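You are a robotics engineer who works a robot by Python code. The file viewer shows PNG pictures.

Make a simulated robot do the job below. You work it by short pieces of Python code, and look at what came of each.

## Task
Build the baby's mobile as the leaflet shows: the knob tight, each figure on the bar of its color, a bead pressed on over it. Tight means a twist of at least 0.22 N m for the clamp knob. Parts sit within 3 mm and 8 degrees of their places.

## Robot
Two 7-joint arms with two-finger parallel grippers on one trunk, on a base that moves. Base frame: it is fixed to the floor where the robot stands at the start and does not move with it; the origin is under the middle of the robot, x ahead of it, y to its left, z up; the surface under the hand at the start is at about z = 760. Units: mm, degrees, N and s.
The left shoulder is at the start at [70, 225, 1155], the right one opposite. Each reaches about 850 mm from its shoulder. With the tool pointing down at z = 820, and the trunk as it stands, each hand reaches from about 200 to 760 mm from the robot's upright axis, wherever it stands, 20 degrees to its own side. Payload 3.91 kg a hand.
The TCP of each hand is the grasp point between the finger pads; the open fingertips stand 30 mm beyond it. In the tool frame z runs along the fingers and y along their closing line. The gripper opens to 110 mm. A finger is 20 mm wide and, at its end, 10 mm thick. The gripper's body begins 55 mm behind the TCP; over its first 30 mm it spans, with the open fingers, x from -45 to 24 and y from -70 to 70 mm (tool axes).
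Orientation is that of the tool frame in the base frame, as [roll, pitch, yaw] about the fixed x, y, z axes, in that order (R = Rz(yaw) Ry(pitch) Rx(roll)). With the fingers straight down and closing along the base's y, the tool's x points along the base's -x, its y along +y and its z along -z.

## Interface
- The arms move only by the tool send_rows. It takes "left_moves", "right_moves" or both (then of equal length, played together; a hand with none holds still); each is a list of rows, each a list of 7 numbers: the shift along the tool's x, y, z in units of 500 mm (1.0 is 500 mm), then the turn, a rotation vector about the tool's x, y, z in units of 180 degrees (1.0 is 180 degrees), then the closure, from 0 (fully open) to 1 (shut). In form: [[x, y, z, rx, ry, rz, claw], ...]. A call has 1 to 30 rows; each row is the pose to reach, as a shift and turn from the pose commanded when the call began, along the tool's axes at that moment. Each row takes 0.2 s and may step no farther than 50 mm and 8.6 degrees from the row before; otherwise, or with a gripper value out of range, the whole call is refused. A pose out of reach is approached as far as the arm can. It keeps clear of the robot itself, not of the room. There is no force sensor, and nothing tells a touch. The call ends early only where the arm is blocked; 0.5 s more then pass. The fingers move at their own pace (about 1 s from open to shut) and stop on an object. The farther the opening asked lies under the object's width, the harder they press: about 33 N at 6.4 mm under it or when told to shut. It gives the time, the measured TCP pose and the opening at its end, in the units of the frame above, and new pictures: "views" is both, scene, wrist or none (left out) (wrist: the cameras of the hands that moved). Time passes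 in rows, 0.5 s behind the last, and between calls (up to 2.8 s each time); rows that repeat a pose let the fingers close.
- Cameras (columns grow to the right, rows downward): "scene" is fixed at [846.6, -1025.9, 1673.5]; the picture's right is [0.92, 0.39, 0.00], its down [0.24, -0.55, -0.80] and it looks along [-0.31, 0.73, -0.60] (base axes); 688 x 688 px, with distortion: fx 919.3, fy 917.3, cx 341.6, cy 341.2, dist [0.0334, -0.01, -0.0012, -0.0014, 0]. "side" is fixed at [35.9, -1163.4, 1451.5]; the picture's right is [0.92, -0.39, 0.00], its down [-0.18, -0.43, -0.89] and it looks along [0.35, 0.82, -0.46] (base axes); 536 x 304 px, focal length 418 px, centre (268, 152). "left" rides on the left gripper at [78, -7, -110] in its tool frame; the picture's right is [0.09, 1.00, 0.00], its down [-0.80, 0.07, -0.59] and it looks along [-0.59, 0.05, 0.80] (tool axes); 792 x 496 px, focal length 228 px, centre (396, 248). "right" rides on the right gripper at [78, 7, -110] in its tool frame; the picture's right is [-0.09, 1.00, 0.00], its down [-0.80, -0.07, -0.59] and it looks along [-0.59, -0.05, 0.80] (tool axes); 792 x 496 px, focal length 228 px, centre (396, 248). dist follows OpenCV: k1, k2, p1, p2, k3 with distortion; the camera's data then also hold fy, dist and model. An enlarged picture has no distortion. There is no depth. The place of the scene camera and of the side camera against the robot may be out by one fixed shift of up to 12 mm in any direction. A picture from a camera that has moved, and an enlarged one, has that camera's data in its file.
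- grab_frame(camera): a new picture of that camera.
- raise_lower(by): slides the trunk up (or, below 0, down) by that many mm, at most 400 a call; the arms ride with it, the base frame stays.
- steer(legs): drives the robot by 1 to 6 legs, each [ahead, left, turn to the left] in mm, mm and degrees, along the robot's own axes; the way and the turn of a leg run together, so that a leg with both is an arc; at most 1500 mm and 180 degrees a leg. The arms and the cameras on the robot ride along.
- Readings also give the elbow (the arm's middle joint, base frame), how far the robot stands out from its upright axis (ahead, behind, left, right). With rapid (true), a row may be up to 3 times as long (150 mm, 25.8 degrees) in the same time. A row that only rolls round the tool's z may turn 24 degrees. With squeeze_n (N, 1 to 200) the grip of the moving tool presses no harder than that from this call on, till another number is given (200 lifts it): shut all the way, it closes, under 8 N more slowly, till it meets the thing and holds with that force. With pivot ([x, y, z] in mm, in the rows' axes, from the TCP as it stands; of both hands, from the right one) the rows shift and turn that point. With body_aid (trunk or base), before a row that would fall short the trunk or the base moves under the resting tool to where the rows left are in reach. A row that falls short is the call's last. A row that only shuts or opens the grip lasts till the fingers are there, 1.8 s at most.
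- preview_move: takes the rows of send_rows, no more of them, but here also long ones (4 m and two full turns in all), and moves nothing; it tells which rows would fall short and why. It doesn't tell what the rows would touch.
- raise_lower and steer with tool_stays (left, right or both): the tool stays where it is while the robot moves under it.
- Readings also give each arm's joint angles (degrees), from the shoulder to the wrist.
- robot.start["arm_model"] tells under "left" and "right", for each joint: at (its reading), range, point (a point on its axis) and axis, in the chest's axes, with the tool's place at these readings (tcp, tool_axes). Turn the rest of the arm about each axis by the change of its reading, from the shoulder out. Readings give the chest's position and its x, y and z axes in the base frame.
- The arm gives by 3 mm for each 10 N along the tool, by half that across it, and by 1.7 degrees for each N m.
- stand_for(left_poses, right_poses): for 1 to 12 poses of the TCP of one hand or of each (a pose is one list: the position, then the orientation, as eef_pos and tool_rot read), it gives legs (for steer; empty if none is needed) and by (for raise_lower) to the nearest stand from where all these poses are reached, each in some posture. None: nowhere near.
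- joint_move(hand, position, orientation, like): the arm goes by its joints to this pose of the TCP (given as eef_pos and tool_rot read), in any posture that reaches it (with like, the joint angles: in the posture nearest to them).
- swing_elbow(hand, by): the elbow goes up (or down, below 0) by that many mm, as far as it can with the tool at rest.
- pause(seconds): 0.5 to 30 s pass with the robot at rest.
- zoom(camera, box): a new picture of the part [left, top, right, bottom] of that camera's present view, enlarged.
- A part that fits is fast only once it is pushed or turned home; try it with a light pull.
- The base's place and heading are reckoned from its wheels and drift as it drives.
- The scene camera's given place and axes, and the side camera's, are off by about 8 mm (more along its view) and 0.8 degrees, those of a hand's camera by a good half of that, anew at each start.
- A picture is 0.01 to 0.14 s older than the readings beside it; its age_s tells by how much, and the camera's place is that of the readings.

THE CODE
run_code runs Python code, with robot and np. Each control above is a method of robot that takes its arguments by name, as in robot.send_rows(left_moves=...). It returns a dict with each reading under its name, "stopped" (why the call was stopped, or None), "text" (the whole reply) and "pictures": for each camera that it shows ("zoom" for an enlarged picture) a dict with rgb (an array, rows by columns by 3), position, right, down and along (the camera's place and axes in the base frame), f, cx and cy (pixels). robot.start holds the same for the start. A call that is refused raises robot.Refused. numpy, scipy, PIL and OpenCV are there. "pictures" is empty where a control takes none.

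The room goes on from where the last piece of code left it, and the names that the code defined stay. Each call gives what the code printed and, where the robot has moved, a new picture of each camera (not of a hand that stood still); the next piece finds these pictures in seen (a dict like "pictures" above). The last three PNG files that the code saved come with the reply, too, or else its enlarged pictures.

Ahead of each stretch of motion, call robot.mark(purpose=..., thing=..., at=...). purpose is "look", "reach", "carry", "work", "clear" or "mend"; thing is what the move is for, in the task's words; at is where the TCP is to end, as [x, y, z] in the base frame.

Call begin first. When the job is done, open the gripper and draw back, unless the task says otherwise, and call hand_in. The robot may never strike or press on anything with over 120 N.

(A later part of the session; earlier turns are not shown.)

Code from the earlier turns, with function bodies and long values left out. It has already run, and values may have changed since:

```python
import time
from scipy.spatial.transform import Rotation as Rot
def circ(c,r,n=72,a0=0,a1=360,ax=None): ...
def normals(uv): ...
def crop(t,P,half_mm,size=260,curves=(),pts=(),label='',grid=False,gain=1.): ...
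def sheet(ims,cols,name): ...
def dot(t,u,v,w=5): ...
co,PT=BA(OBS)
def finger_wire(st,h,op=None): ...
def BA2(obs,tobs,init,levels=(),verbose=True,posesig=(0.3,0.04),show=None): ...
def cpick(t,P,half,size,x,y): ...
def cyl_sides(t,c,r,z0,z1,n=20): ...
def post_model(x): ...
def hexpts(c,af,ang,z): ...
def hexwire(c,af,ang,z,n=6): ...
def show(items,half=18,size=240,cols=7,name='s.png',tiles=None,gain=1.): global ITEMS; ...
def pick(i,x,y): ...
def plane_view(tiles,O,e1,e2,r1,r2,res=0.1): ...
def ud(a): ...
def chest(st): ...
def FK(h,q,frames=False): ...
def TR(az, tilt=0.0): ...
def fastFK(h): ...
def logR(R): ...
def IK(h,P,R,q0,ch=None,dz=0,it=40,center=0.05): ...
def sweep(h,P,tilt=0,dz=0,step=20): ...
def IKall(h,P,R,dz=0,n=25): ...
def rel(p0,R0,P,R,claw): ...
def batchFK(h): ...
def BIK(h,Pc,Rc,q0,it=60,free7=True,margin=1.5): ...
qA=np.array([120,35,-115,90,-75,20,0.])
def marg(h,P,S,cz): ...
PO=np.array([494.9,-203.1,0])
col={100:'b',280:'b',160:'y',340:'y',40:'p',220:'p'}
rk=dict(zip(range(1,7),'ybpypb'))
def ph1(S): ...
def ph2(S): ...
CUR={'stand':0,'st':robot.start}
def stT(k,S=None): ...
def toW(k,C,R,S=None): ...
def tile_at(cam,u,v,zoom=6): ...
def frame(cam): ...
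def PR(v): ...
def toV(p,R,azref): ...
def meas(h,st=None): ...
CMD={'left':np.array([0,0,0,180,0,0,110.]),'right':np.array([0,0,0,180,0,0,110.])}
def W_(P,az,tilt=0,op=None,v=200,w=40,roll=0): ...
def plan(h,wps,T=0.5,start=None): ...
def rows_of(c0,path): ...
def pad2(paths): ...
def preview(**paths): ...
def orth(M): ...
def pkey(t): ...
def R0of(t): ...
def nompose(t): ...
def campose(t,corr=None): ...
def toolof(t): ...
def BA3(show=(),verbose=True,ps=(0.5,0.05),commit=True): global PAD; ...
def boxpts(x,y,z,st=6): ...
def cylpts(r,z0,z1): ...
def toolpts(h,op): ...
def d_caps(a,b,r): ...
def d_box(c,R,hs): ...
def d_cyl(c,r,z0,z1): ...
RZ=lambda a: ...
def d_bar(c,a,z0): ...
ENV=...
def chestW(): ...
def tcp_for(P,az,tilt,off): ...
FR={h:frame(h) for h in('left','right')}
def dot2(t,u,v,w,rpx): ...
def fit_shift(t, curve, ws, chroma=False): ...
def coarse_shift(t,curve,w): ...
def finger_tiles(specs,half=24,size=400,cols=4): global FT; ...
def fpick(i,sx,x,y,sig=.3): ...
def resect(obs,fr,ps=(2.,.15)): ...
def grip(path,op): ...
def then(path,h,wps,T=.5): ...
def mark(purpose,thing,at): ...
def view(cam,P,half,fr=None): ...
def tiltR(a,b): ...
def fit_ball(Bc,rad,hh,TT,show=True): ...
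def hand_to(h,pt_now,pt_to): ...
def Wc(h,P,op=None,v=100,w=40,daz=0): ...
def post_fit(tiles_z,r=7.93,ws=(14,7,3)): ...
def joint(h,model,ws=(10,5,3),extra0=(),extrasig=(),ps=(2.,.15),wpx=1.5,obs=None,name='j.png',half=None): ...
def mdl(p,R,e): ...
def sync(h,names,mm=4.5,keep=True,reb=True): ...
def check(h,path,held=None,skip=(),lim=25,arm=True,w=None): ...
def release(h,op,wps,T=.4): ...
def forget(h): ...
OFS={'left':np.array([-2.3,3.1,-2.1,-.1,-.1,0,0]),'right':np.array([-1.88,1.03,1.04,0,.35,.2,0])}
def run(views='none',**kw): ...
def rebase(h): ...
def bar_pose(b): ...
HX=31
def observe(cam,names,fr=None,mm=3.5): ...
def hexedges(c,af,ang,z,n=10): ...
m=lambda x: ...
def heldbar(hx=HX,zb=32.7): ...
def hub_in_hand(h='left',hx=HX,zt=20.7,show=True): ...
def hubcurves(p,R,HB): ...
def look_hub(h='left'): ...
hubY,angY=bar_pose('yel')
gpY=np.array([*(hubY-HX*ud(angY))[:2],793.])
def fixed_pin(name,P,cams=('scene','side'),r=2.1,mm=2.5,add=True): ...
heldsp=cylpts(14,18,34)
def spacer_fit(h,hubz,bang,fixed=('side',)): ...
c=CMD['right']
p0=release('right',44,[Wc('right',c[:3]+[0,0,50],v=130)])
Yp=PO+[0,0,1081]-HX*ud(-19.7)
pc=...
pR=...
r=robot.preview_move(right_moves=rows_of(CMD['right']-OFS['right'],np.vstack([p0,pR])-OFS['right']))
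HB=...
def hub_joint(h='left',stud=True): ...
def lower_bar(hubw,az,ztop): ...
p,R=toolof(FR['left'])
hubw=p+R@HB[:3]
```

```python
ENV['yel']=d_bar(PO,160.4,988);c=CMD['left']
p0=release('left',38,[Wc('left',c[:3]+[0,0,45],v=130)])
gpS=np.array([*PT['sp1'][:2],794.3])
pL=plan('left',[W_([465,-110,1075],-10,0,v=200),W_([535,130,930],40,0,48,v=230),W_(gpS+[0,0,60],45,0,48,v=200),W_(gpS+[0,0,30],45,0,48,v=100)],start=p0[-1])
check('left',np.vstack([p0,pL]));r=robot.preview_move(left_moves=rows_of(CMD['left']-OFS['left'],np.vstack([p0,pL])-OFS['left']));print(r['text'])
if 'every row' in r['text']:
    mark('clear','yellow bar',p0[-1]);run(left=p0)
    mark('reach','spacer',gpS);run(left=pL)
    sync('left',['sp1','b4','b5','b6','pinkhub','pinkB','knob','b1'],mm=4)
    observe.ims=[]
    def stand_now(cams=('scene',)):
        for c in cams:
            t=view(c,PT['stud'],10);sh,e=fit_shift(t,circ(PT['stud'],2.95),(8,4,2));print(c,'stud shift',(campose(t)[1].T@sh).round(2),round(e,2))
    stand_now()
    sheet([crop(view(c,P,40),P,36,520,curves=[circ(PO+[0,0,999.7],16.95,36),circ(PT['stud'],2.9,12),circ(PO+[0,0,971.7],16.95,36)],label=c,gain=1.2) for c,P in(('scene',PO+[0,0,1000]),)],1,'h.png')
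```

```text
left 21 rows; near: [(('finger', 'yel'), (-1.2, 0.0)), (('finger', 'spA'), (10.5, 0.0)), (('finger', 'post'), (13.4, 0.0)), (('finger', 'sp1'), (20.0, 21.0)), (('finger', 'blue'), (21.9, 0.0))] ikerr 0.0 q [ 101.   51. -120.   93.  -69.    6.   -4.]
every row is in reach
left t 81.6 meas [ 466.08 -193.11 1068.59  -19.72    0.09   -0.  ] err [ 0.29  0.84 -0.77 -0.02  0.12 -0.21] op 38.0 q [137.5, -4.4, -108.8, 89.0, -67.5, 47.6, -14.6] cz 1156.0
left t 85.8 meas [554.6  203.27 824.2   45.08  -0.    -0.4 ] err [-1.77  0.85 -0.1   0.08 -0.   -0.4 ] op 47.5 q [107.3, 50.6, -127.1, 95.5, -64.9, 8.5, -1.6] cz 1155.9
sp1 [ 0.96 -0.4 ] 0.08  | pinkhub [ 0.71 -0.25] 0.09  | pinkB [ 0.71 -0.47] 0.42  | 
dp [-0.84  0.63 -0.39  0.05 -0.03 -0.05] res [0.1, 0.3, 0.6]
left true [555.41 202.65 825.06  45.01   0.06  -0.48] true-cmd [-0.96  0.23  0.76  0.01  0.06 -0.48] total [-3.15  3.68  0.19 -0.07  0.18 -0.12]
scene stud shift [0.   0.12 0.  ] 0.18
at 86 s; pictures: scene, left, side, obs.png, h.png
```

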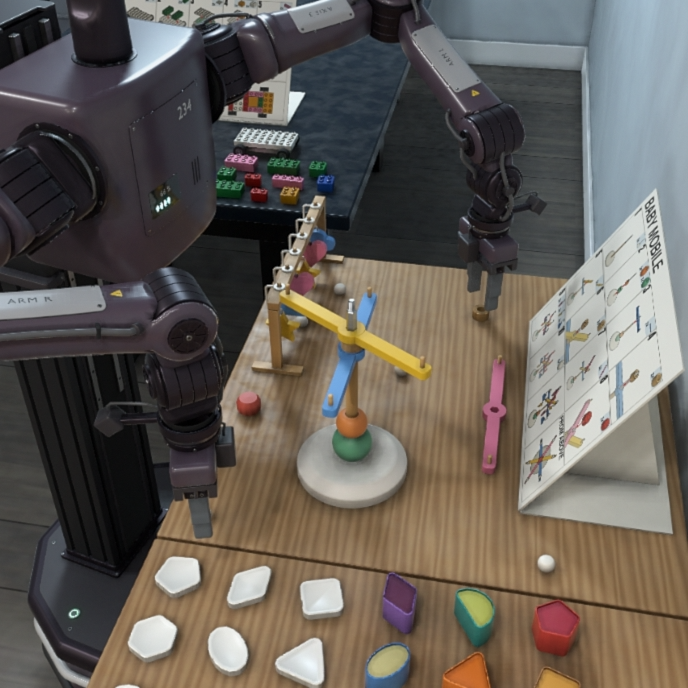

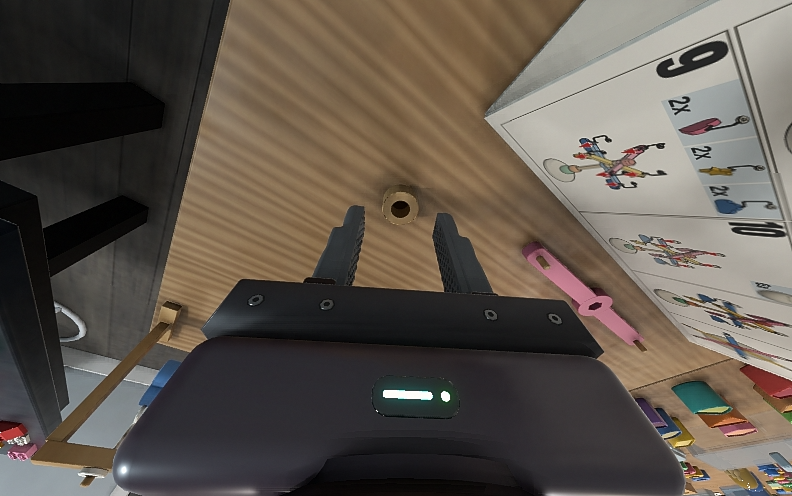

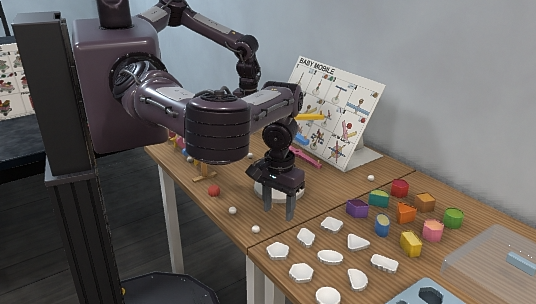

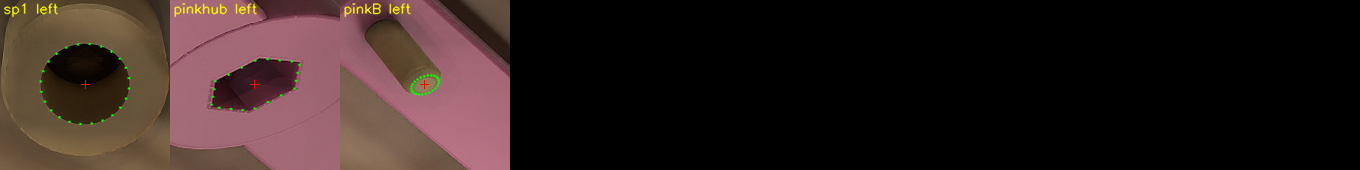

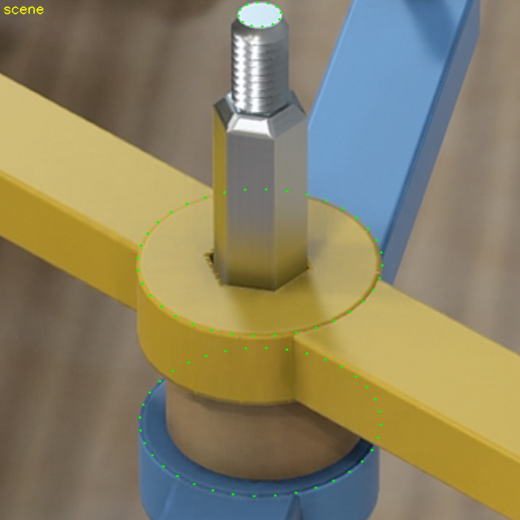

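```python
pg=grip(plan('left',[W_(gpS,45,0,42,v=60)],T=.4),0);Sp=PO+[0,0,1083]
pc=plan('left',[W_(gpS+[-5,0,60],47,0,v=130),W_([530,40,1030],80,0,v=230),W_([505,-110,1094],96,0,v=220),W_(Sp+[0,0,11],100,0,v=170),W_(Sp,100,0,v=50)],start=pg[-1])
def pv(**paths):
    paths,n=pad2(paths);idx=np.unique(np.round(np.linspace(0,n-1,min(n,30))).astype(int))
    r=robot.preview_move(**{h+'_moves':rows_of(CMD[h]-OFS[h],p[idx]-OFS[h]) for h,p in paths.items()});print('preview',n,'rows:',r['text']);return 'every row' in r['text']
check('left',np.vstack([pg,pc]),held=heldsp,skip=['sp1','table'],w=28)
if pv(left=np.vstack([pg,pc])):
    mark('reach','spacer',gpS);ok=run(left=pg)
    if ok and 24<CUR['st']['left_opening']<30:
        ENV.pop('sp1');mark('carry','spacer',PO+[0,0,1034]);run(left=pc)
        sync('left',['b1','b2','b3','b4','knob','pinkhub','pinkA'],mm=4)
        def spacer_fit2(h,hubz):
            p,R=toolof(FR[h]);c=p+R@[0,0,18];th=view(h,c,20);tb=view(h,PO+[0,0,hubz],26);ts=view('scene',c-[0,0,12],30)
            sh=coarse_shift(th,circ(c,7.35),25);d=R.T@sh;az=CMD[h][3]
            def m(p,R,e):
                o=p+R@e;return [(th,circ(o,7.35,60,ax=(R[:,0],R[:,1]))),(ts,circ(o,7.35,40)),(tb,circ(PO+[0,0,hubz-.3],16.95,20,az-95,az-50)),(tb,circ(PO+[0,0,hubz-.3],16.95,20,az-30,az+20))]
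            return joint(h,m,ws=(10,5,3),extra0=[d[0],d[1],18+d[2]],extrasig=[2,1,1.5])
        HS=spacer_fit2('left',999.7);p,R=toolof(FR['left']);spw=p+R@HS;print('spacer top',spw.round(2));rebase('left')
```

```text
left 24 rows; near: [(('held', 'post'), (9.2, 24.0)), (('finger', 'post'), (12.5, 24.0))] ikerr 0.0 q [ 137.  -10. -113.   78.  -69.   52.   98.]
preview 24 rows: every row is in reach
left t 88.2 meas [557.09 202.17 794.6   44.98  -0.     0.4 ] err [ 0.73 -0.25  0.3  -0.02 -0.    0.4 ] op 26.8 q [102.9, 48.9, -126.7, 92.8, -63.0, 7.0, -2.2] cz 1151.9
left t 93.0 meas [ 495.08 -203.52 1080.69   99.98   -0.3     0.  ] err [-0.17  0.08 -2.31 -0.02 -0.3   0.  ] op 26.0 q [136.2, -8.2, -110.4, 79.2, -71.4, 49.6, 97.6] cz 1155.6
b1 [ 0.7  -0.59] 16.34  | b2 [ 0.34 -0.69] 13.59  | b3 [-0.12  0.3 ] 12.26  | knob [ 0.98 -0.37] 15.27  | pinkhub [0.24 0.7 ] 0.12  | pinkA [ 0.65 -0.02] 0.38  | 
dp [-0.4   0.84 -0.37  0.06  0.04 -0.11] res [0.1, 0.5, 0.1, 0.2, 0.4, 2.3]
left true [ 495.47 -204.04 1081.71  100.01   -0.22   -0.09] true-cmd [ 0.22 -0.44 -1.29  0.01 -0.22 -0.09] total [-2.93  3.24 -1.1  -0.06 -0.05 -0.2 ]
dp [ 0.11  0.01 -0.74 -0.05 -0.01 -0.14] extra [ 0.21 -0.26 19.33] sd [0.1  0.11 0.18 0.02 0.02 0.02 0.11 0.04 0.16] edge med [0.4, 0.4, 0.2, 0.5] lm [('b1', 0.3), ('b2', 0.3), ('b3', 0.3), ('knob', 0.7), ('pinkhub', 0.6), ('pinkA', 2.6)]
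spacer top [ 495.44 -203.24 1062.33]
left true [ 495.69 -203.29 1081.66  100.     -0.34   -0.04] true-cmd [ 0.22  0.75 -0.04 -0.   -0.12  0.04] total [-2.71  3.99 -1.15 -0.07 -0.16 -0.16]
at 93 s; pictures: scene, left, side, obs.png, j.png
```

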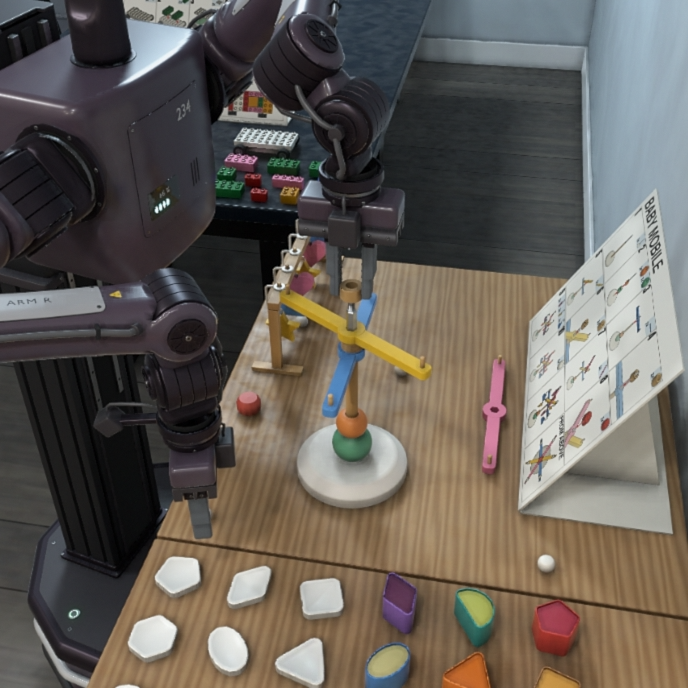

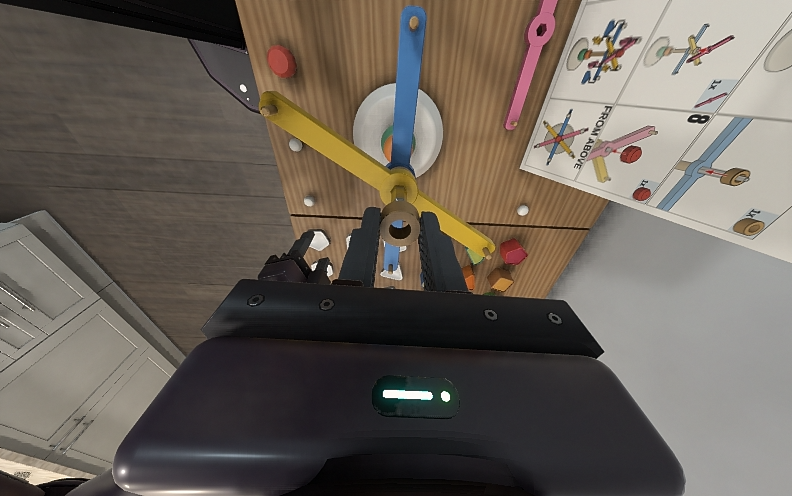

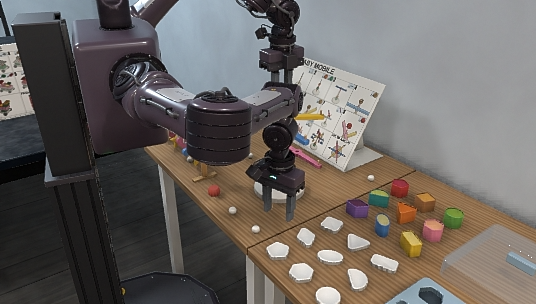

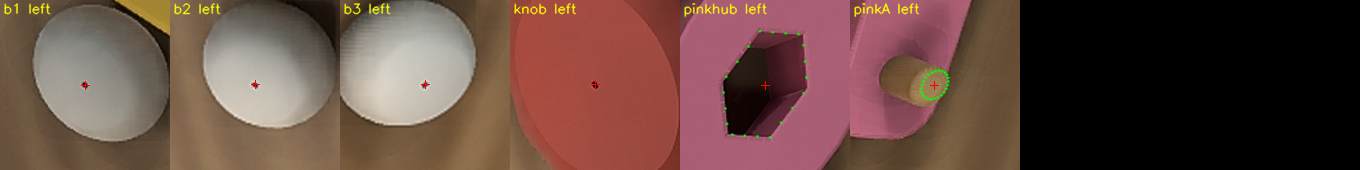

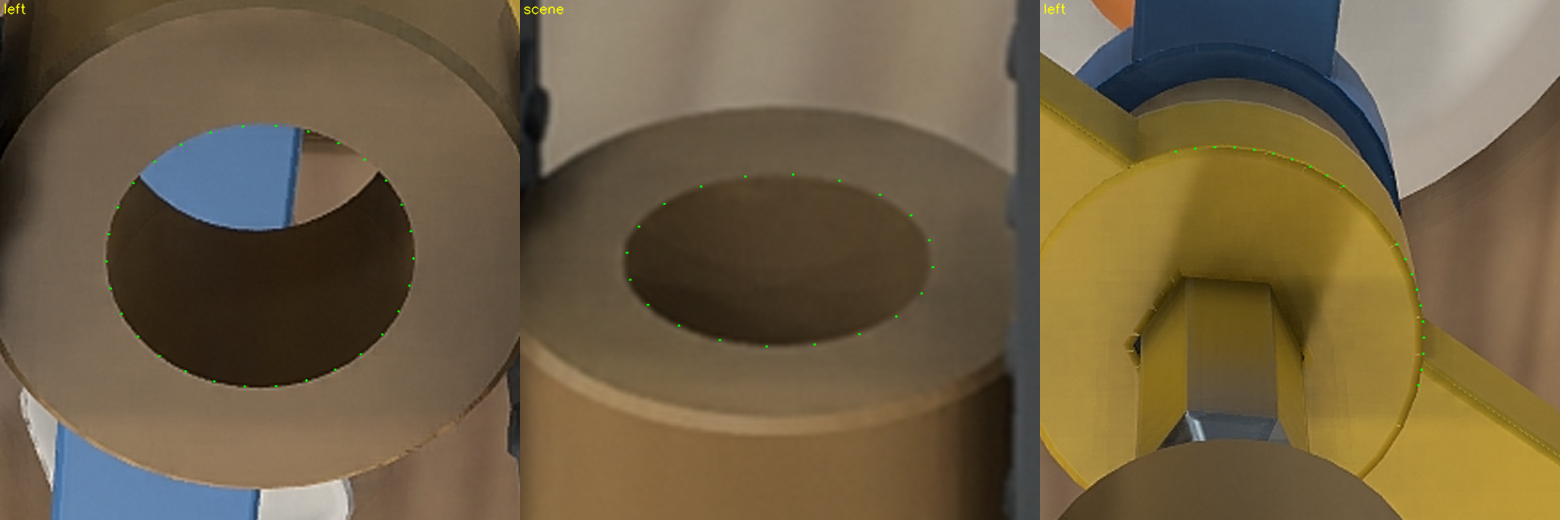

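```python
a=hand_to('left',spw,[*PO[:2],1058]);d=hand_to('left',spw,[*PO[:2],1016.2])
run(left=plan('left',[W_(a,100,0,v=20),W_(d+[0,0,6],100,0,v=45),W_(d,100,0,v=25)],T=.4))
sync('left',['b1','b2','b3','knob','pinkhub'],mm=3)
p,R=toolof(FR['left']);o=p+R@HS;print(o.round(2))
sheet([crop(view(c,o-[0,0,10],30),o-[0,0,10],28,520,curves=[circ(o,7.35,24),circ(o-[0,0,15.5],13.95,36),circ(PO+[0,0,999.7],16.95,36)],label=c) for c in('left','scene')],3,'s.png')
ENV['spB']=d_cyl(PO,14,999,1016);c=CMD['left']
hubP,angP=bar_pose('pink');gpP=np.array([*(hubP-HX*ud(angP))[:2],793.])
p0=release('left',44,[Wc('left',c[:3]+[0,0,48],v=130)])
pL=plan('left',[W_([545,-130,1080],101,0,v=200),W_([620,-60,980],angP,0,36,v=220),W_(gpP+[-6,0,70],angP,0,36,v=200),W_(gpP+[0,0,28],angP,0,36,v=100)],start=p0[-1])
pg=grip(plan('left',[W_(gpP,angP,0,30,v=60)],T=.4,start=pL[-1]),0);Pp=PO+[0,0,1081]-HX*ud(40.4)
pc=plan('left',[W_(gpP+[-8,0,70],angP,0,v=130),W_([610,-50,1040],90,0,v=220),W_([540,-130,1095],58,0,v=180),W_(Pp+[0,0,11],40.4,0,v=170),W_(Pp,40.4,0,v=50)],start=pg[-1])
check('left',np.vstack([p0,pL,pg]),skip=['pink'],lim=30);s=CMD['left'].copy();CMD['left']=pg[-1].copy();check('left',pc,held=heldbar(),skip=['pink','table'],w=18,arm=False,lim=30);CMD['left']=s
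pv(left=np.vstack([p0,pL,pg,pc]))
```

```text
left t 95.3 meas [ 496.18 -203.22 1034.99  100.08    0.2     0.1 ] err [ 0.67  0.43 -0.54  0.08  0.2   0.1 ] op 26.0 q [131.3, -8.2, -111.6, 82.3, -67.9, 44.1, 101.3] cz 1155.8
b1 [-0.35 -2.41] 0.17 X | b2 [0.2  1.07] 16.1  | b3 [-0.99  1.93] 12.73  | knob [0.85 1.87] 14.81  | pinkhub [-0.97  2.82] 0.22  | 
dp [ 0.41 -0.58 -1.03  0.09 -0.   -0.11] res [0.1, 0.2, 0.1, 0.1]
left true [ 495.9  -203.71 1035.69  100.01    0.35    0.11] true-cmd [ 0.39 -0.07  0.16  0.01  0.35  0.11] total [-2.31  3.93 -0.99 -0.06  0.19 -0.05]
[ 495.55 -203.44 1016.36]
left 25 rows; near: [(('finger', 'spB'), (-1.6, 0.0)), (('finger', 'table'), (3.0, 24.0)), (('finger', 'post'), (4.4, 0.0)), (('finger', 'yel'), (4.6, 0.0)), (('finger', 'leaflet'), (14.6, 23.0)), (('finger', 'spA'), (17.6, 0.0)), (('body', 'leaflet'), (21.1, 25.0))] ikerr 0.0 q [  90.    0. -118.   49.  -68.   18.   64.]
left 18 rows; near: [(('held', 'post'), (6.3, 18.0)), (('finger', 'post'), (17.1, 15.7)), (('finger', 'leaflet'), (20.6, 0.0)), (('body', 'leaflet'), (21.1, 0.0)), (('held', 'leaflet'), (22.4, 0.0))] ikerr 0 q [ 131.   -8. -112.   82.  -68.   44.  101.]
preview 43 rows: every row is in reach
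at 95 s; pictures: scene, left, side, obs.png, s.png
```

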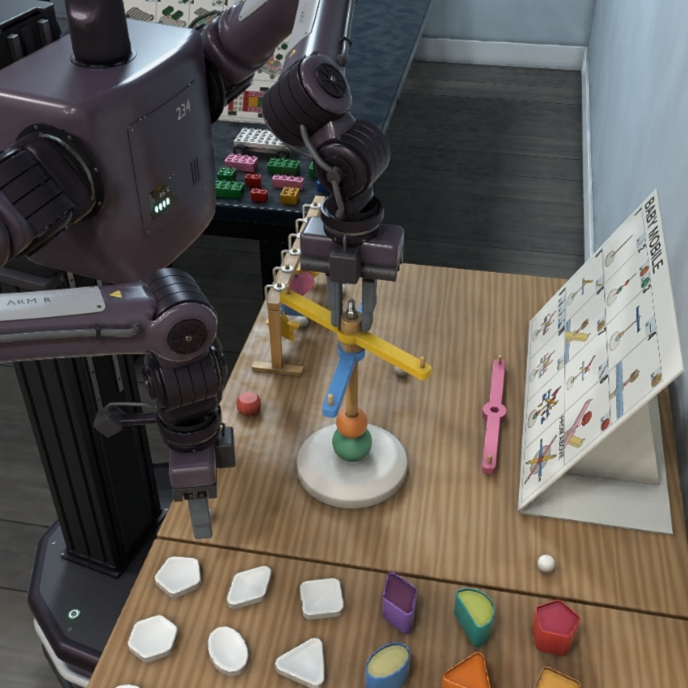

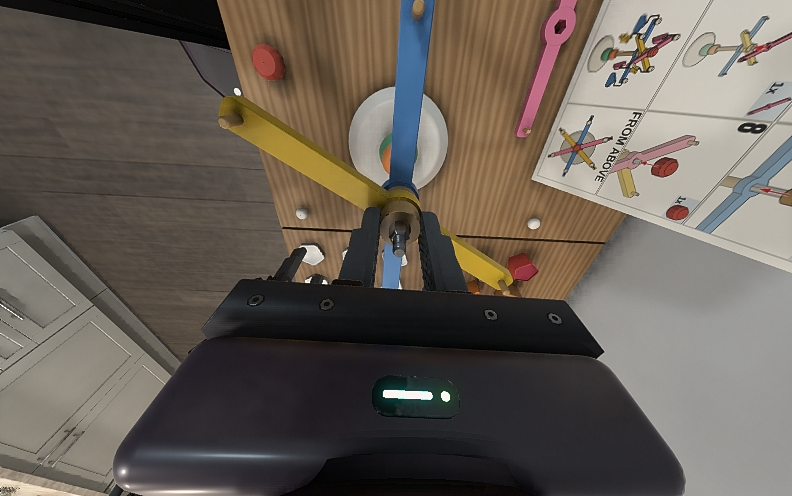

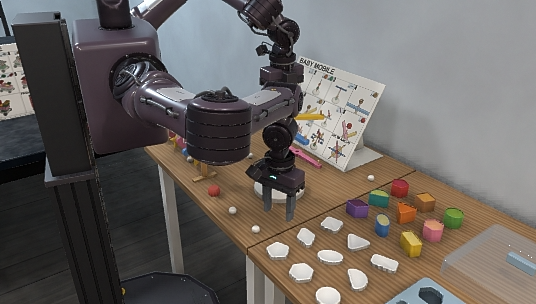

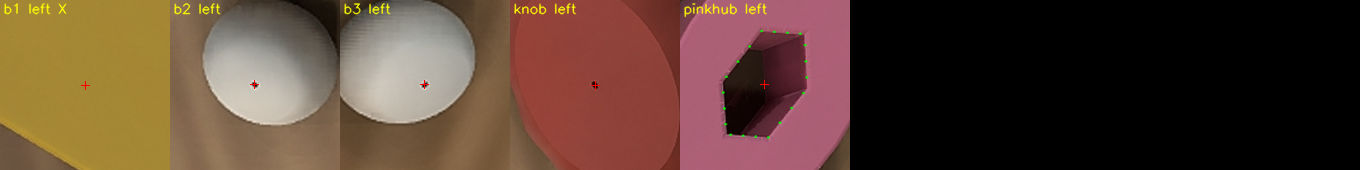

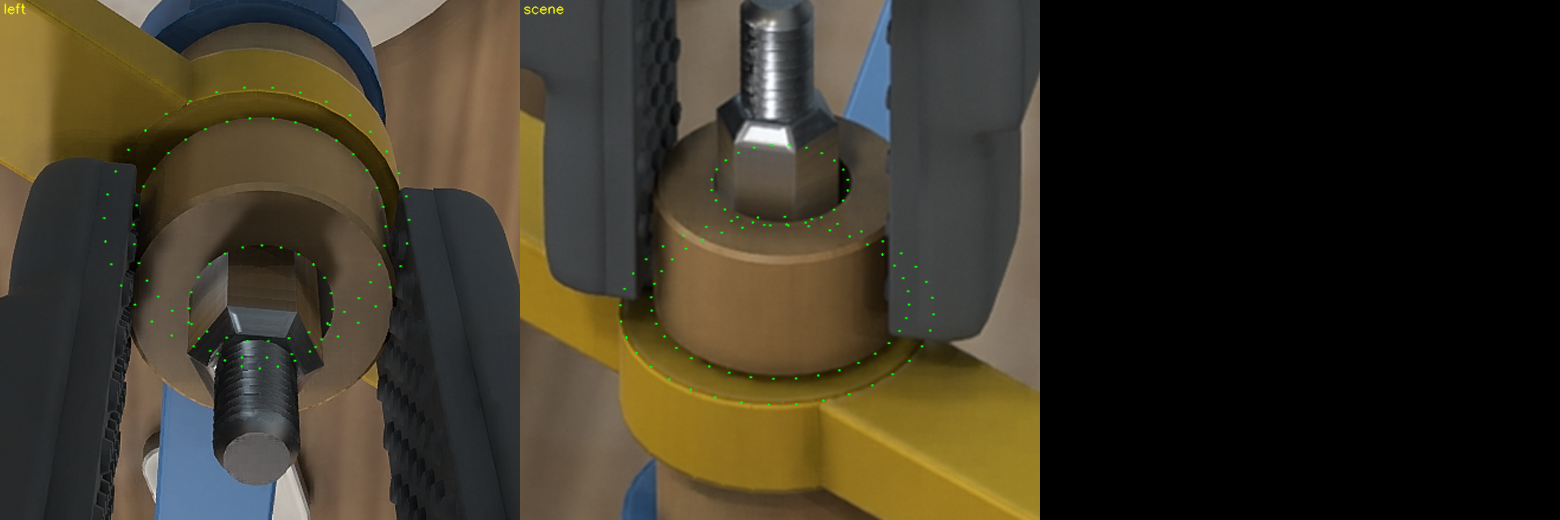

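```python
mark('clear','spacer',p0[-1]);run(left=p0)
mark('reach','pink bar',gpP);run(left=pL)
sync('left',['pinkhub','pinkA','pinkB','b4','b5','b6','knob','b1','b2','b3'],mm=4)
stand_now()
```

```text
left t 97.3 meas [ 495.88 -204.42 1084.49   99.98    0.4     0.2 ] err [-0.02 -0.71  0.8  -0.03  0.05  0.09] op 44.2 q [136.7, -9.3, -111.2, 77.8, -72.0, 51.0, 96.4] cz 1155.8
left t 100.5 meas [652.01 -55.37 821.18 101.98   0.     0.2 ] err [ 0.79  0.9   0.18 -0.23  0.    0.2 ] op 36.3 q [99.3, 0.5, -127.7, 58.2, -61.1, 27.0, 73.8] cz 1156.5
pinkhub [0.33 0.71] 0.1  | b1 [ 0.91 -0.13] 7.06  | b2 [ 0.51 -0.07] 6.0  | 
dp [-0.27 -0.31 -0.53  0.07  0.   -0.09] res [0.1, 0.3, 0.3]
left true [651.52 -56.01 821.93 102.07  -0.01   0.2 ] true-cmd [ 0.3   0.26  0.93 -0.14 -0.01  0.2 ] total [-2.01  4.18 -0.06 -0.2   0.18  0.15]
scene stud shift [0.   0.12 0.  ] 0.18
at 100 s; pictures: scene, left, side, obs.png
```

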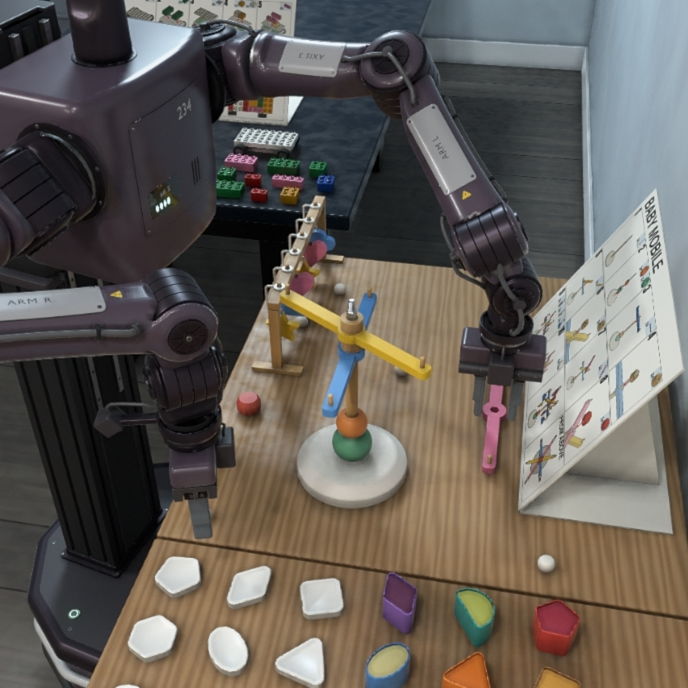

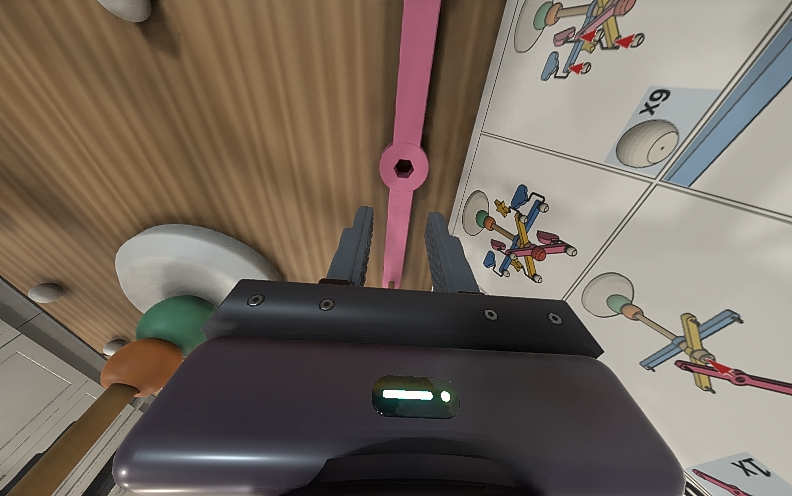

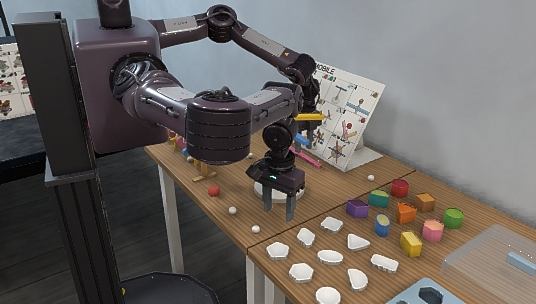

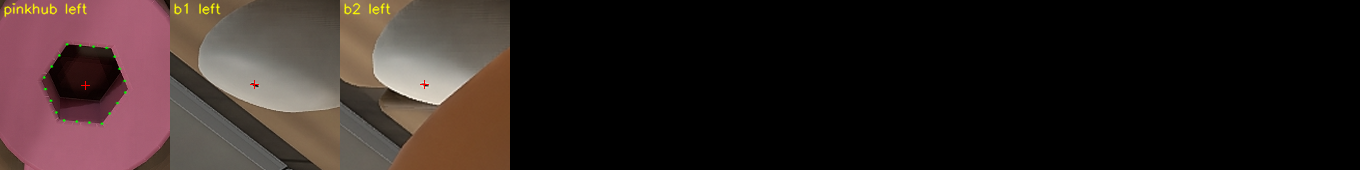

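```python
pg=grip(plan('left',[W_(gpP,angP,0,30,v=60)],T=.4),0)
mark('reach','pink bar',gpP);ok=run(left=pg)
if ok and 13<CUR['st']['left_opening']<20:
    Pp=PO+[0,0,1082]-HX*ud(40.4)
    pc=plan('left',[W_(gpP+[-8,0,70],angP,0,v=130),W_([610,-50,1040],90,0,v=220),W_([540,-130,1094],58,0,v=180),W_(Pp+[0,0,9],40.4,0,v=170),W_(Pp,40.4,0,v=50)])
    if pv(left=pc):
        ENV.pop('pink');mark('carry','pink bar',Pp-[0,0,33]);run(left=pc)
        sync('left',['b1','b2','b3','b4','b5','b6','knob'],mm=4)
        HB=hub_in_hand(show=False);p,R=toolof(FR['left']);hubw=p+R@HB[:3];print(hubw);look_hub()
```

```text
left t 102.4 meas [650.31 -56.26 792.18 102.38  -0.2    0.  ] err [-0.91  0.   -0.82  0.17 -0.2   0.  ] op 16.9 q [95.7, -0.3, -128.3, 55.9, -59.2, 25.3, 73.9] cz 1156.5
preview 18 rows: every row is in reach
left t 106.5 meas [ 471.58 -223.11 1081.29   40.58   -0.1    -0.3 ] err [-0.07  0.58 -0.71  0.18 -0.1  -0.3 ] op 16.9 q [139.5, -10.2, -110.4, 81.9, -66.0, 51.9, 45.4] cz 1154.8
b1 [0.19 1.02] 13.17  | b2 [ 2.46 -2.5 ] 0.32 X | b6 [ 1.4  -2.14] 3.17  | knob [0.45 0.88] 16.25  | 
dp [-0.09 -1.45  0.6   0.07  0.08 -0.58] res [0.5, 0.5, 4.8]
drop knob
dp [-0.07 -1.14  0.71  0.09  0.07 -0.56] res [0.3, 0.2]
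left true [ 471.43 -223.37 1080.44   41.06   -0.07   -0.04] true-cmd [-0.21  0.32 -1.56  0.66 -0.07 -0.04] total [-2.22  4.5  -1.62  0.46  0.11  0.11]
hub in tool [31.49 -0.17 21.13  0.35] 0.16
[ 495.05801583 -202.58536399 1059.27454948]
at 106 s; pictures: scene, left, side, obs.png, h.png
```

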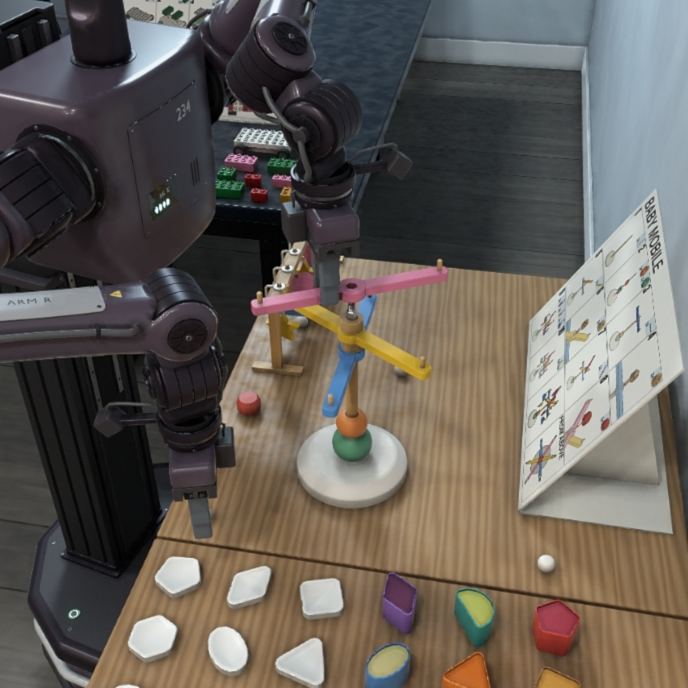

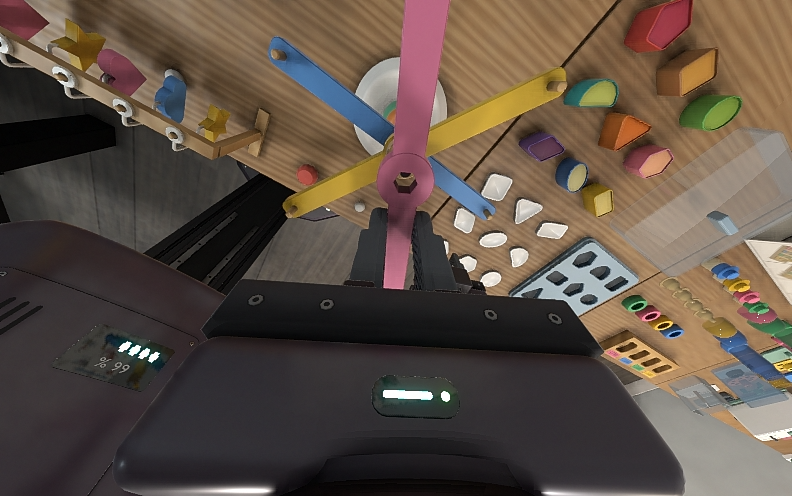

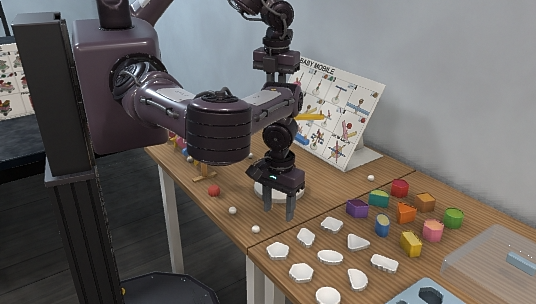

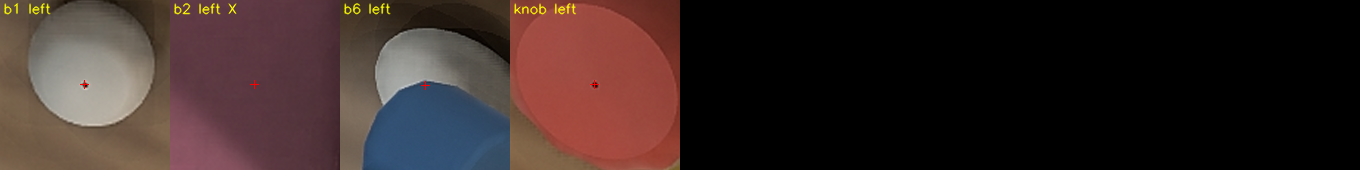

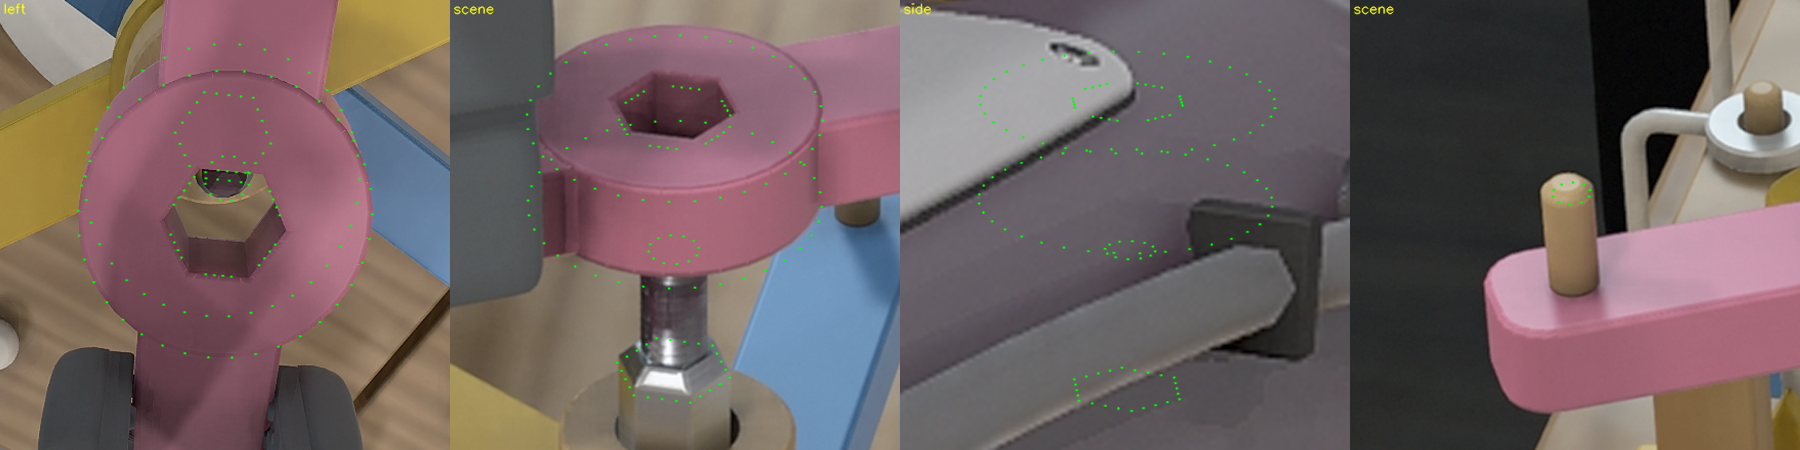

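```python
forget('left');sync('left',['b1','knob','rp1','rp2','rp3'],mm=2.5,reb=False)
p,R=toolof(FR['left']);c=p+R@HB[:3];ts=view('scene',c,24);th=view('left',PT['stud'],9)
def m(p,R,e):
    Q=R@Rot.from_euler('z',HB[3],degrees=True).as_matrix();o=p+R@HB[:3]
    return [(ts,L@Q.T+o) for L in hexedges([0,0],12.45,0,0)]+[(th,circ(PT['stud'],2.95,30,220-70,220+70))]
joint('left',m,ws=(10,5,2),wpx=1.)
p,R=toolof(FR['left']);hubw=p+R@HB[:3];print('hub',hubw.round(2));rebase('left')
```

```text
b1 [0.19 1.02] 13.26  | knob [0.47 0.9 ] 16.43  | rp1 [0.94 1.3 ] 0.66 X | rp2 [1.3  1.54] 0.47  | rp3 [2.36 1.21] 0.53 X | 
dp [ 0.22 -0.85 -0.98 -0.02 -0.04  0.  ] res [0.6, 1.0, 0.3]
dp [-0.34 -0.34 -0.66  0.07  0.    0.05] extra [] sd [0.08 0.12 0.05 0.04 0.02 0.05] edge med [0.1, 0.3, 0.4, 1.3, 0.4, 0.5, 0.5] lm [('b1', 0.6), ('knob', 1.1), ('rp2', 0.9)]
hub [ 495.13 -202.51 1060.88]
left true [ 471.24 -222.99 1082.04   40.53   -0.06   -0.35] true-cmd [-0.2   0.38  1.6  -0.53  0.01 -0.31] total [-2.42  4.88 -0.02 -0.07  0.12 -0.2 ]
at 106 s; pictures: obs.png, j.png
```

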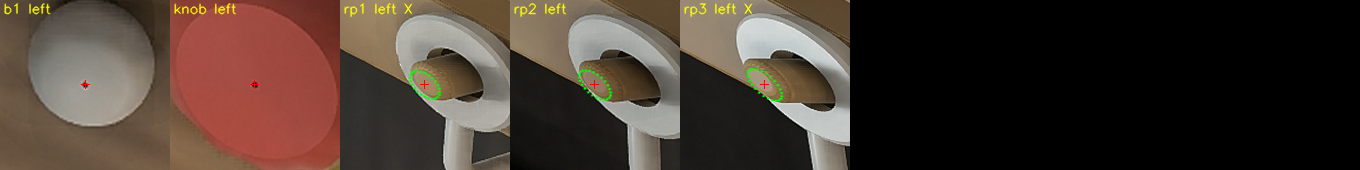

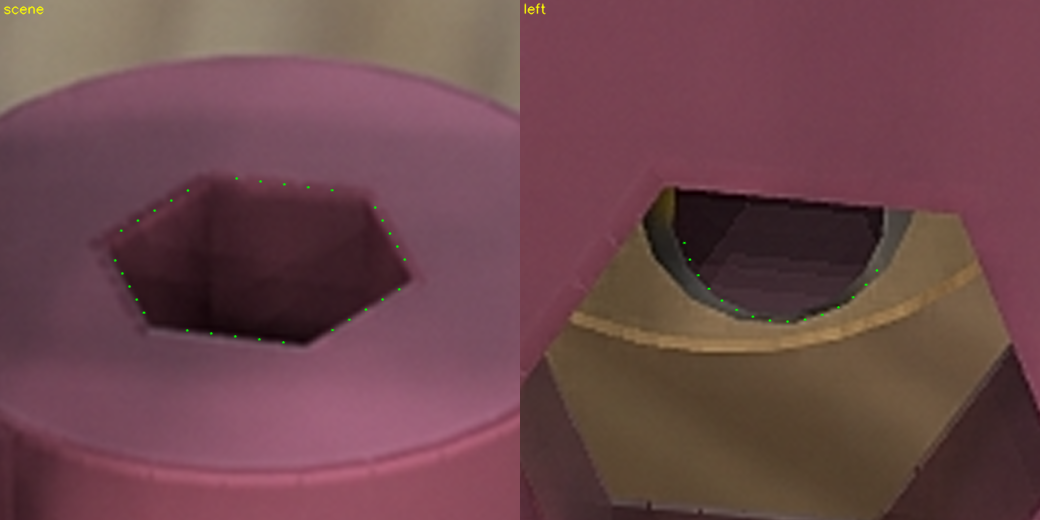

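```python
lower_bar(hubw,40.7,1027.7)
sync('left',['b1','knob','rp2','rp1'],mm=2.5)
p,R=toolof(FR['left']);hubw=p+R@HB[:3];print('hub',hubw.round(2));look_hub()
```

```text
left t 108.2 meas [ 470.67 -225.01 1047.99   40.78    0.1     0.2 ] err [-0.69 -0.93 -0.87  0.08  0.1   0.2 ] op 16.9 q [135.6, -10.9, -110.8, 83.2, -64.8, 47.8, 47.4] cz 1154.9
b1 [1.51 0.94] 16.86  | knob [2.04 0.68] 14.0  | rp2 [ 2.87 -0.09] 0.52  | rp1 [ 2.52 -0.3 ] 0.61 X | 
dp [-1.39 -0.08 -0.56  0.14  0.02 -0.21] res [0.4, 0.5, 0.3]
left true [ 471.39 -224.51 1048.73   40.83    0.09    0.37] true-cmd [ 0.03 -0.42 -0.13  0.13  0.09  0.37] total [-2.39  4.46 -0.14  0.06  0.21  0.17]
hub [ 495.04 -203.66 1027.66]
at 108 s; pictures: scene, left, side, obs.png, h.png
```

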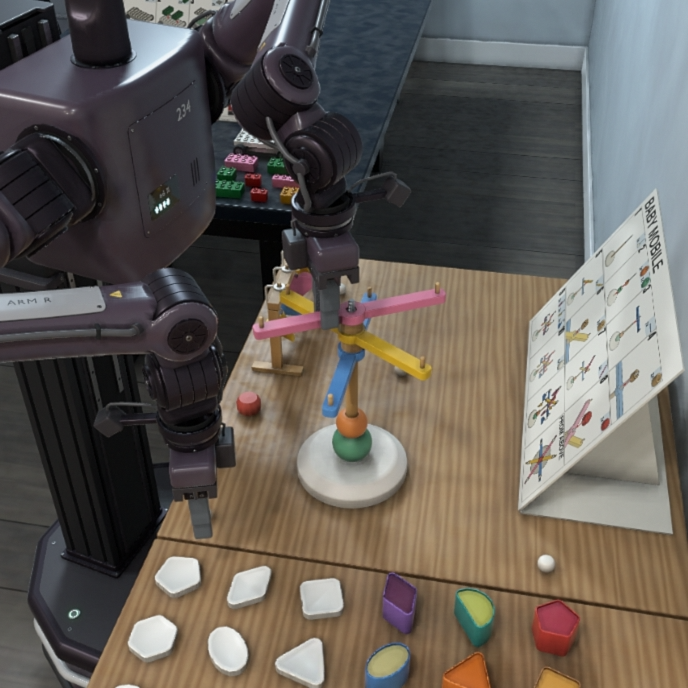

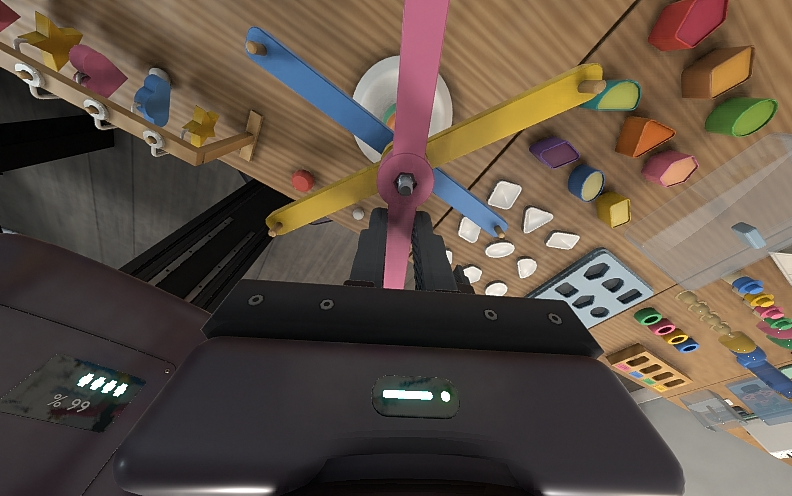

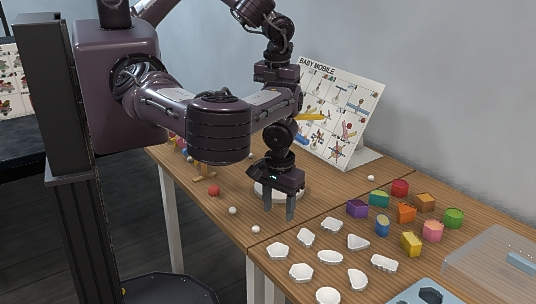

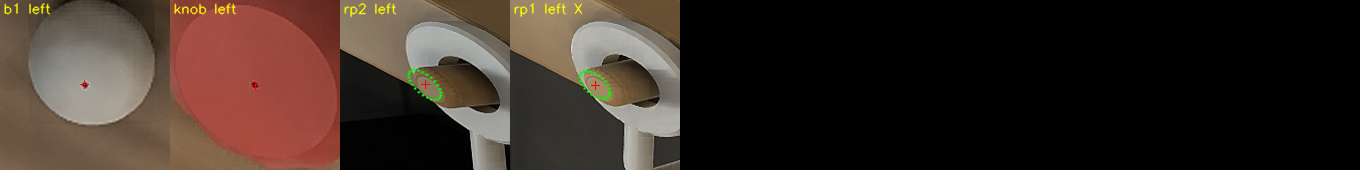

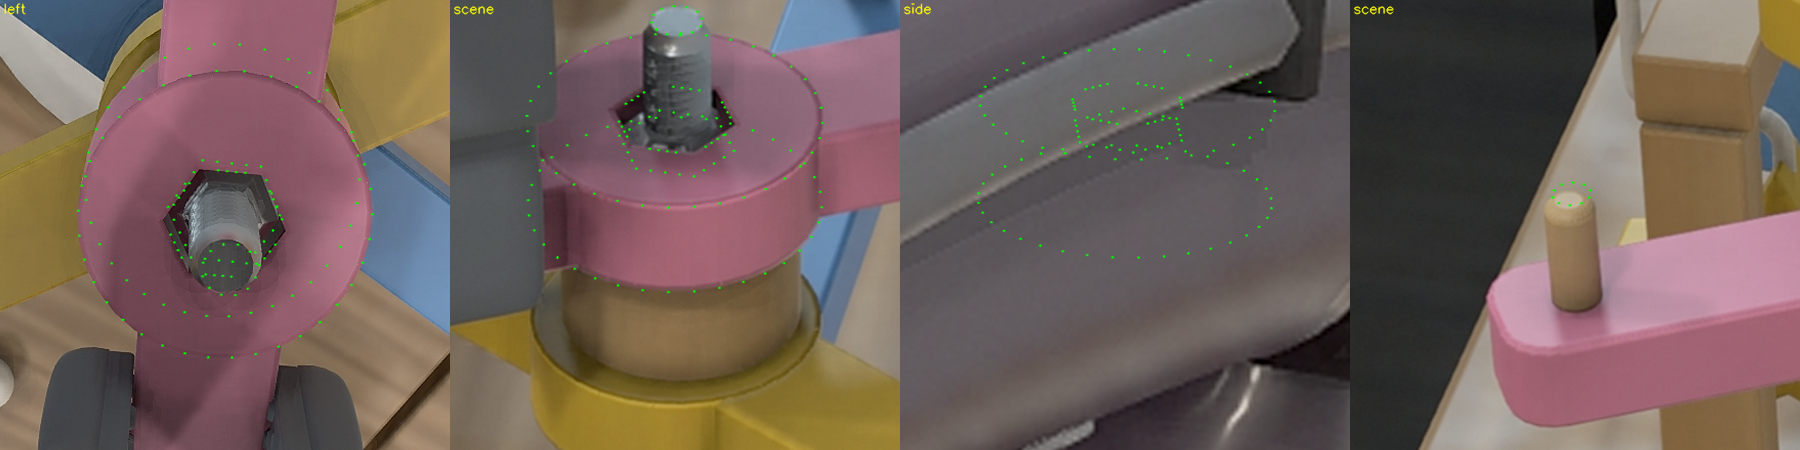

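```python
ENV['pink']=d_bar(PO,40.4,1016)
RO=192.36
ZR={'b':973.5,'y':1001.5,'p':1029.5}   # ring mid heights on the bars
def fig_poses(k=None,a=None,tilt=0):
    # tilt<0: wrist leans over the ring (inward); camera inward
    if k: o=ud(RO);c=np.array([*PT[f'rp{k}'][:2],892]);az=RO-180;offs=[(0,0),(50,17),(50,115)]
    else: o=ud(a+.4);c=PO+o*109.6+[0,0,ZR[col[a]]];az=a+180.4;offs=[(0,0),(18,20),(18,70)]
    R=TR(az,tilt);return [(c+o*(22+r)+[0,0,z-10]-R[:,2]*20,R) for r,z in offs]
def feas(h,items,S,cz):
    P=np.array([p for p,R in items]);Rr=np.array([R for p,R in items]);Rz=RZ(-S[2]);L=(P-[S[0],S[1],cz])@Rz.T-[4,0,0]
    return L,Rz@Rr
def evalc(h,cands,tilts):
    A=[];B=[]
    for S,cz in cands:
        for tl in tilts:
            it=sum([fig_poses(k=k,tilt=tl) for k in range(1,7)]+[fig_poses(a=a,tilt=tl) for a in col],[]);L,Rr=feas(h,it,S,cz);A.append(L);B.append(Rr)
    A=np.concatenate(A);B=np.concatenate(B);q0=np.tile(qA,(len(A),1))
    q,e=BIK(h,A,B,q0,it=45,margin=4);ok=(e<1)&(q[:,1]>-12)&(A[:,0]>190)
    return ok.reshape(len(cands),len(tilts),12,3).all(-1)
tilts=[-25,-12,0,15,30]
cands=[((sx,sy,hd),cz) for sx in(-60,-20,20) for sy in(-40,20,80) for hd in(-10,5,20) for cz in(1250,1330,1410)]
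t=time.time();okR=evalc('right',cands,tilts);print(time.time()-t)
angs=list(col)
def score(ok):
    n=0;det=[]
    for c_ in'ybp':
        ks=[k for k in rk if rk[k]==c_];an=[a for a in col if col[a]==c_]
        o=max((sum(bool((ok[:,k-1]&ok[:,6+angs.index(a)]).any()) for k,a in zip(ks,p)),sum(int((ok[:,k-1]&ok[:,6+angs.index(a)]).sum()) for k,a in zip(ks,p)),[(k,a,[tilts[i] for i in np.where(ok[:,k-1]&ok[:,6+angs.index(a)])[0]]) for k,a in zip(ks,p)]) for p in(an,an[::-1]))
        n+=o[0]+o[1]/100;det+=o[2]
    return n,det
for i in sorted(range(len(cands)),key=lambda i:-score(okR[i])[0])[:10]: print(cands[i],score(okR[i]))
```

```text
8.570069789886475
((-60, 80, 20), 1410) (6.1899999999999995, [(1, 340, [-25, -12, 0]), (4, 160, [-25, -12, 0, 15]), (2, 280, [-25, -12, 0]), (6, 100, [-25, -12, 0]), (3, 220, [0, 15]), (5, 40, [-25, -12, 0, 15])])
((-60, 20, 20), 1410) (6.18, [(1, 340, [-25, -12, 0]), (4, 160, [-25, -12, 0, 15]), (2, 280, [-25, -12, 0, 15]), (6, 100, [-12, 0]), (3, 220, [0, 15]), (5, 40, [-25, -12, 0])])
((-20, 20, 20), 1410) (6.17, [(1, 340, [-25, -12, 0]), (4, 160, [-25, -12, 0]), (2, 280, [-25, -12, 0, 15]), (6, 100, [-25, -12]), (3, 220, [0, 15]), (5, 40, [-25, -12, 0])])
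((-20, 80, 20), 1410) (6.16, [(1, 340, [-25, -12]), (4, 160, [-12, 0]), (2, 280, [-25, -12, 0]), (6, 100, [-25, -12, 0]), (3, 220, [-12, 0, 15]), (5, 40, [-25, -12, 0])])
((-60, 20, 20), 1330) (6.14, [(1, 160, [-25, -12]), (4, 340, [-25, -12, 0]), (2, 280, [-12, 0]), (6, 100, [-25, -12, 0]), (3, 220, [15]), (5, 40, [-25, -12, 0])])
((-60, 80, 5), 1410) (5.18, [(1, 160, [-25, -12, 0, 15, 30]), (4, 340, [-25, -12]), (2, 100, [-25, -12, 0, 15, 30]), (6, 280, []), (3, 220, [-12, 0, 15]), (5, 40, [-25, -12, 0])])
((-20, 80, 5), 1410) (5.16, [(1, 160, [-25, -12, 0, 15]), (4, 340, [-25, -12, 0]), (2, 280, [-25, -12, 0, 15]), (6, 100, []), (3, 220, [0, 15]), (5, 40, [-25, -12, 0])])
((-60, -40, 20), 1330) (5.140000000000001, [(1, 340, [-25, -12, 0]), (4, 160, [-25, -12, 0]), (2, 100, [-25, -12, 0, 15]), (6, 280, []), (3, 220, [15]), (5, 40, [-25, -12, 0])])
((-60, -40, 20), 1410) (5.14, [(1, 340, [-25, -12, 0]), (4, 160, [-25, -12, 0, 15]), (2, 280, [-25, -12, 0, 15]), (6, 100, []), (3, 220, [15]), (5, 40, [-12, 0])])
((-60, 80, 5), 1330) (5.13, [(1, 340, [-25, -12]), (4, 160, [-25, -12, 0, 15]), (2, 280, [-25, -12, 0]), (6, 100, []), (3, 220, [15]), (5, 40, [-25, -12, 0])])
at 108 s; pictures: none, as the robot has not moved
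```

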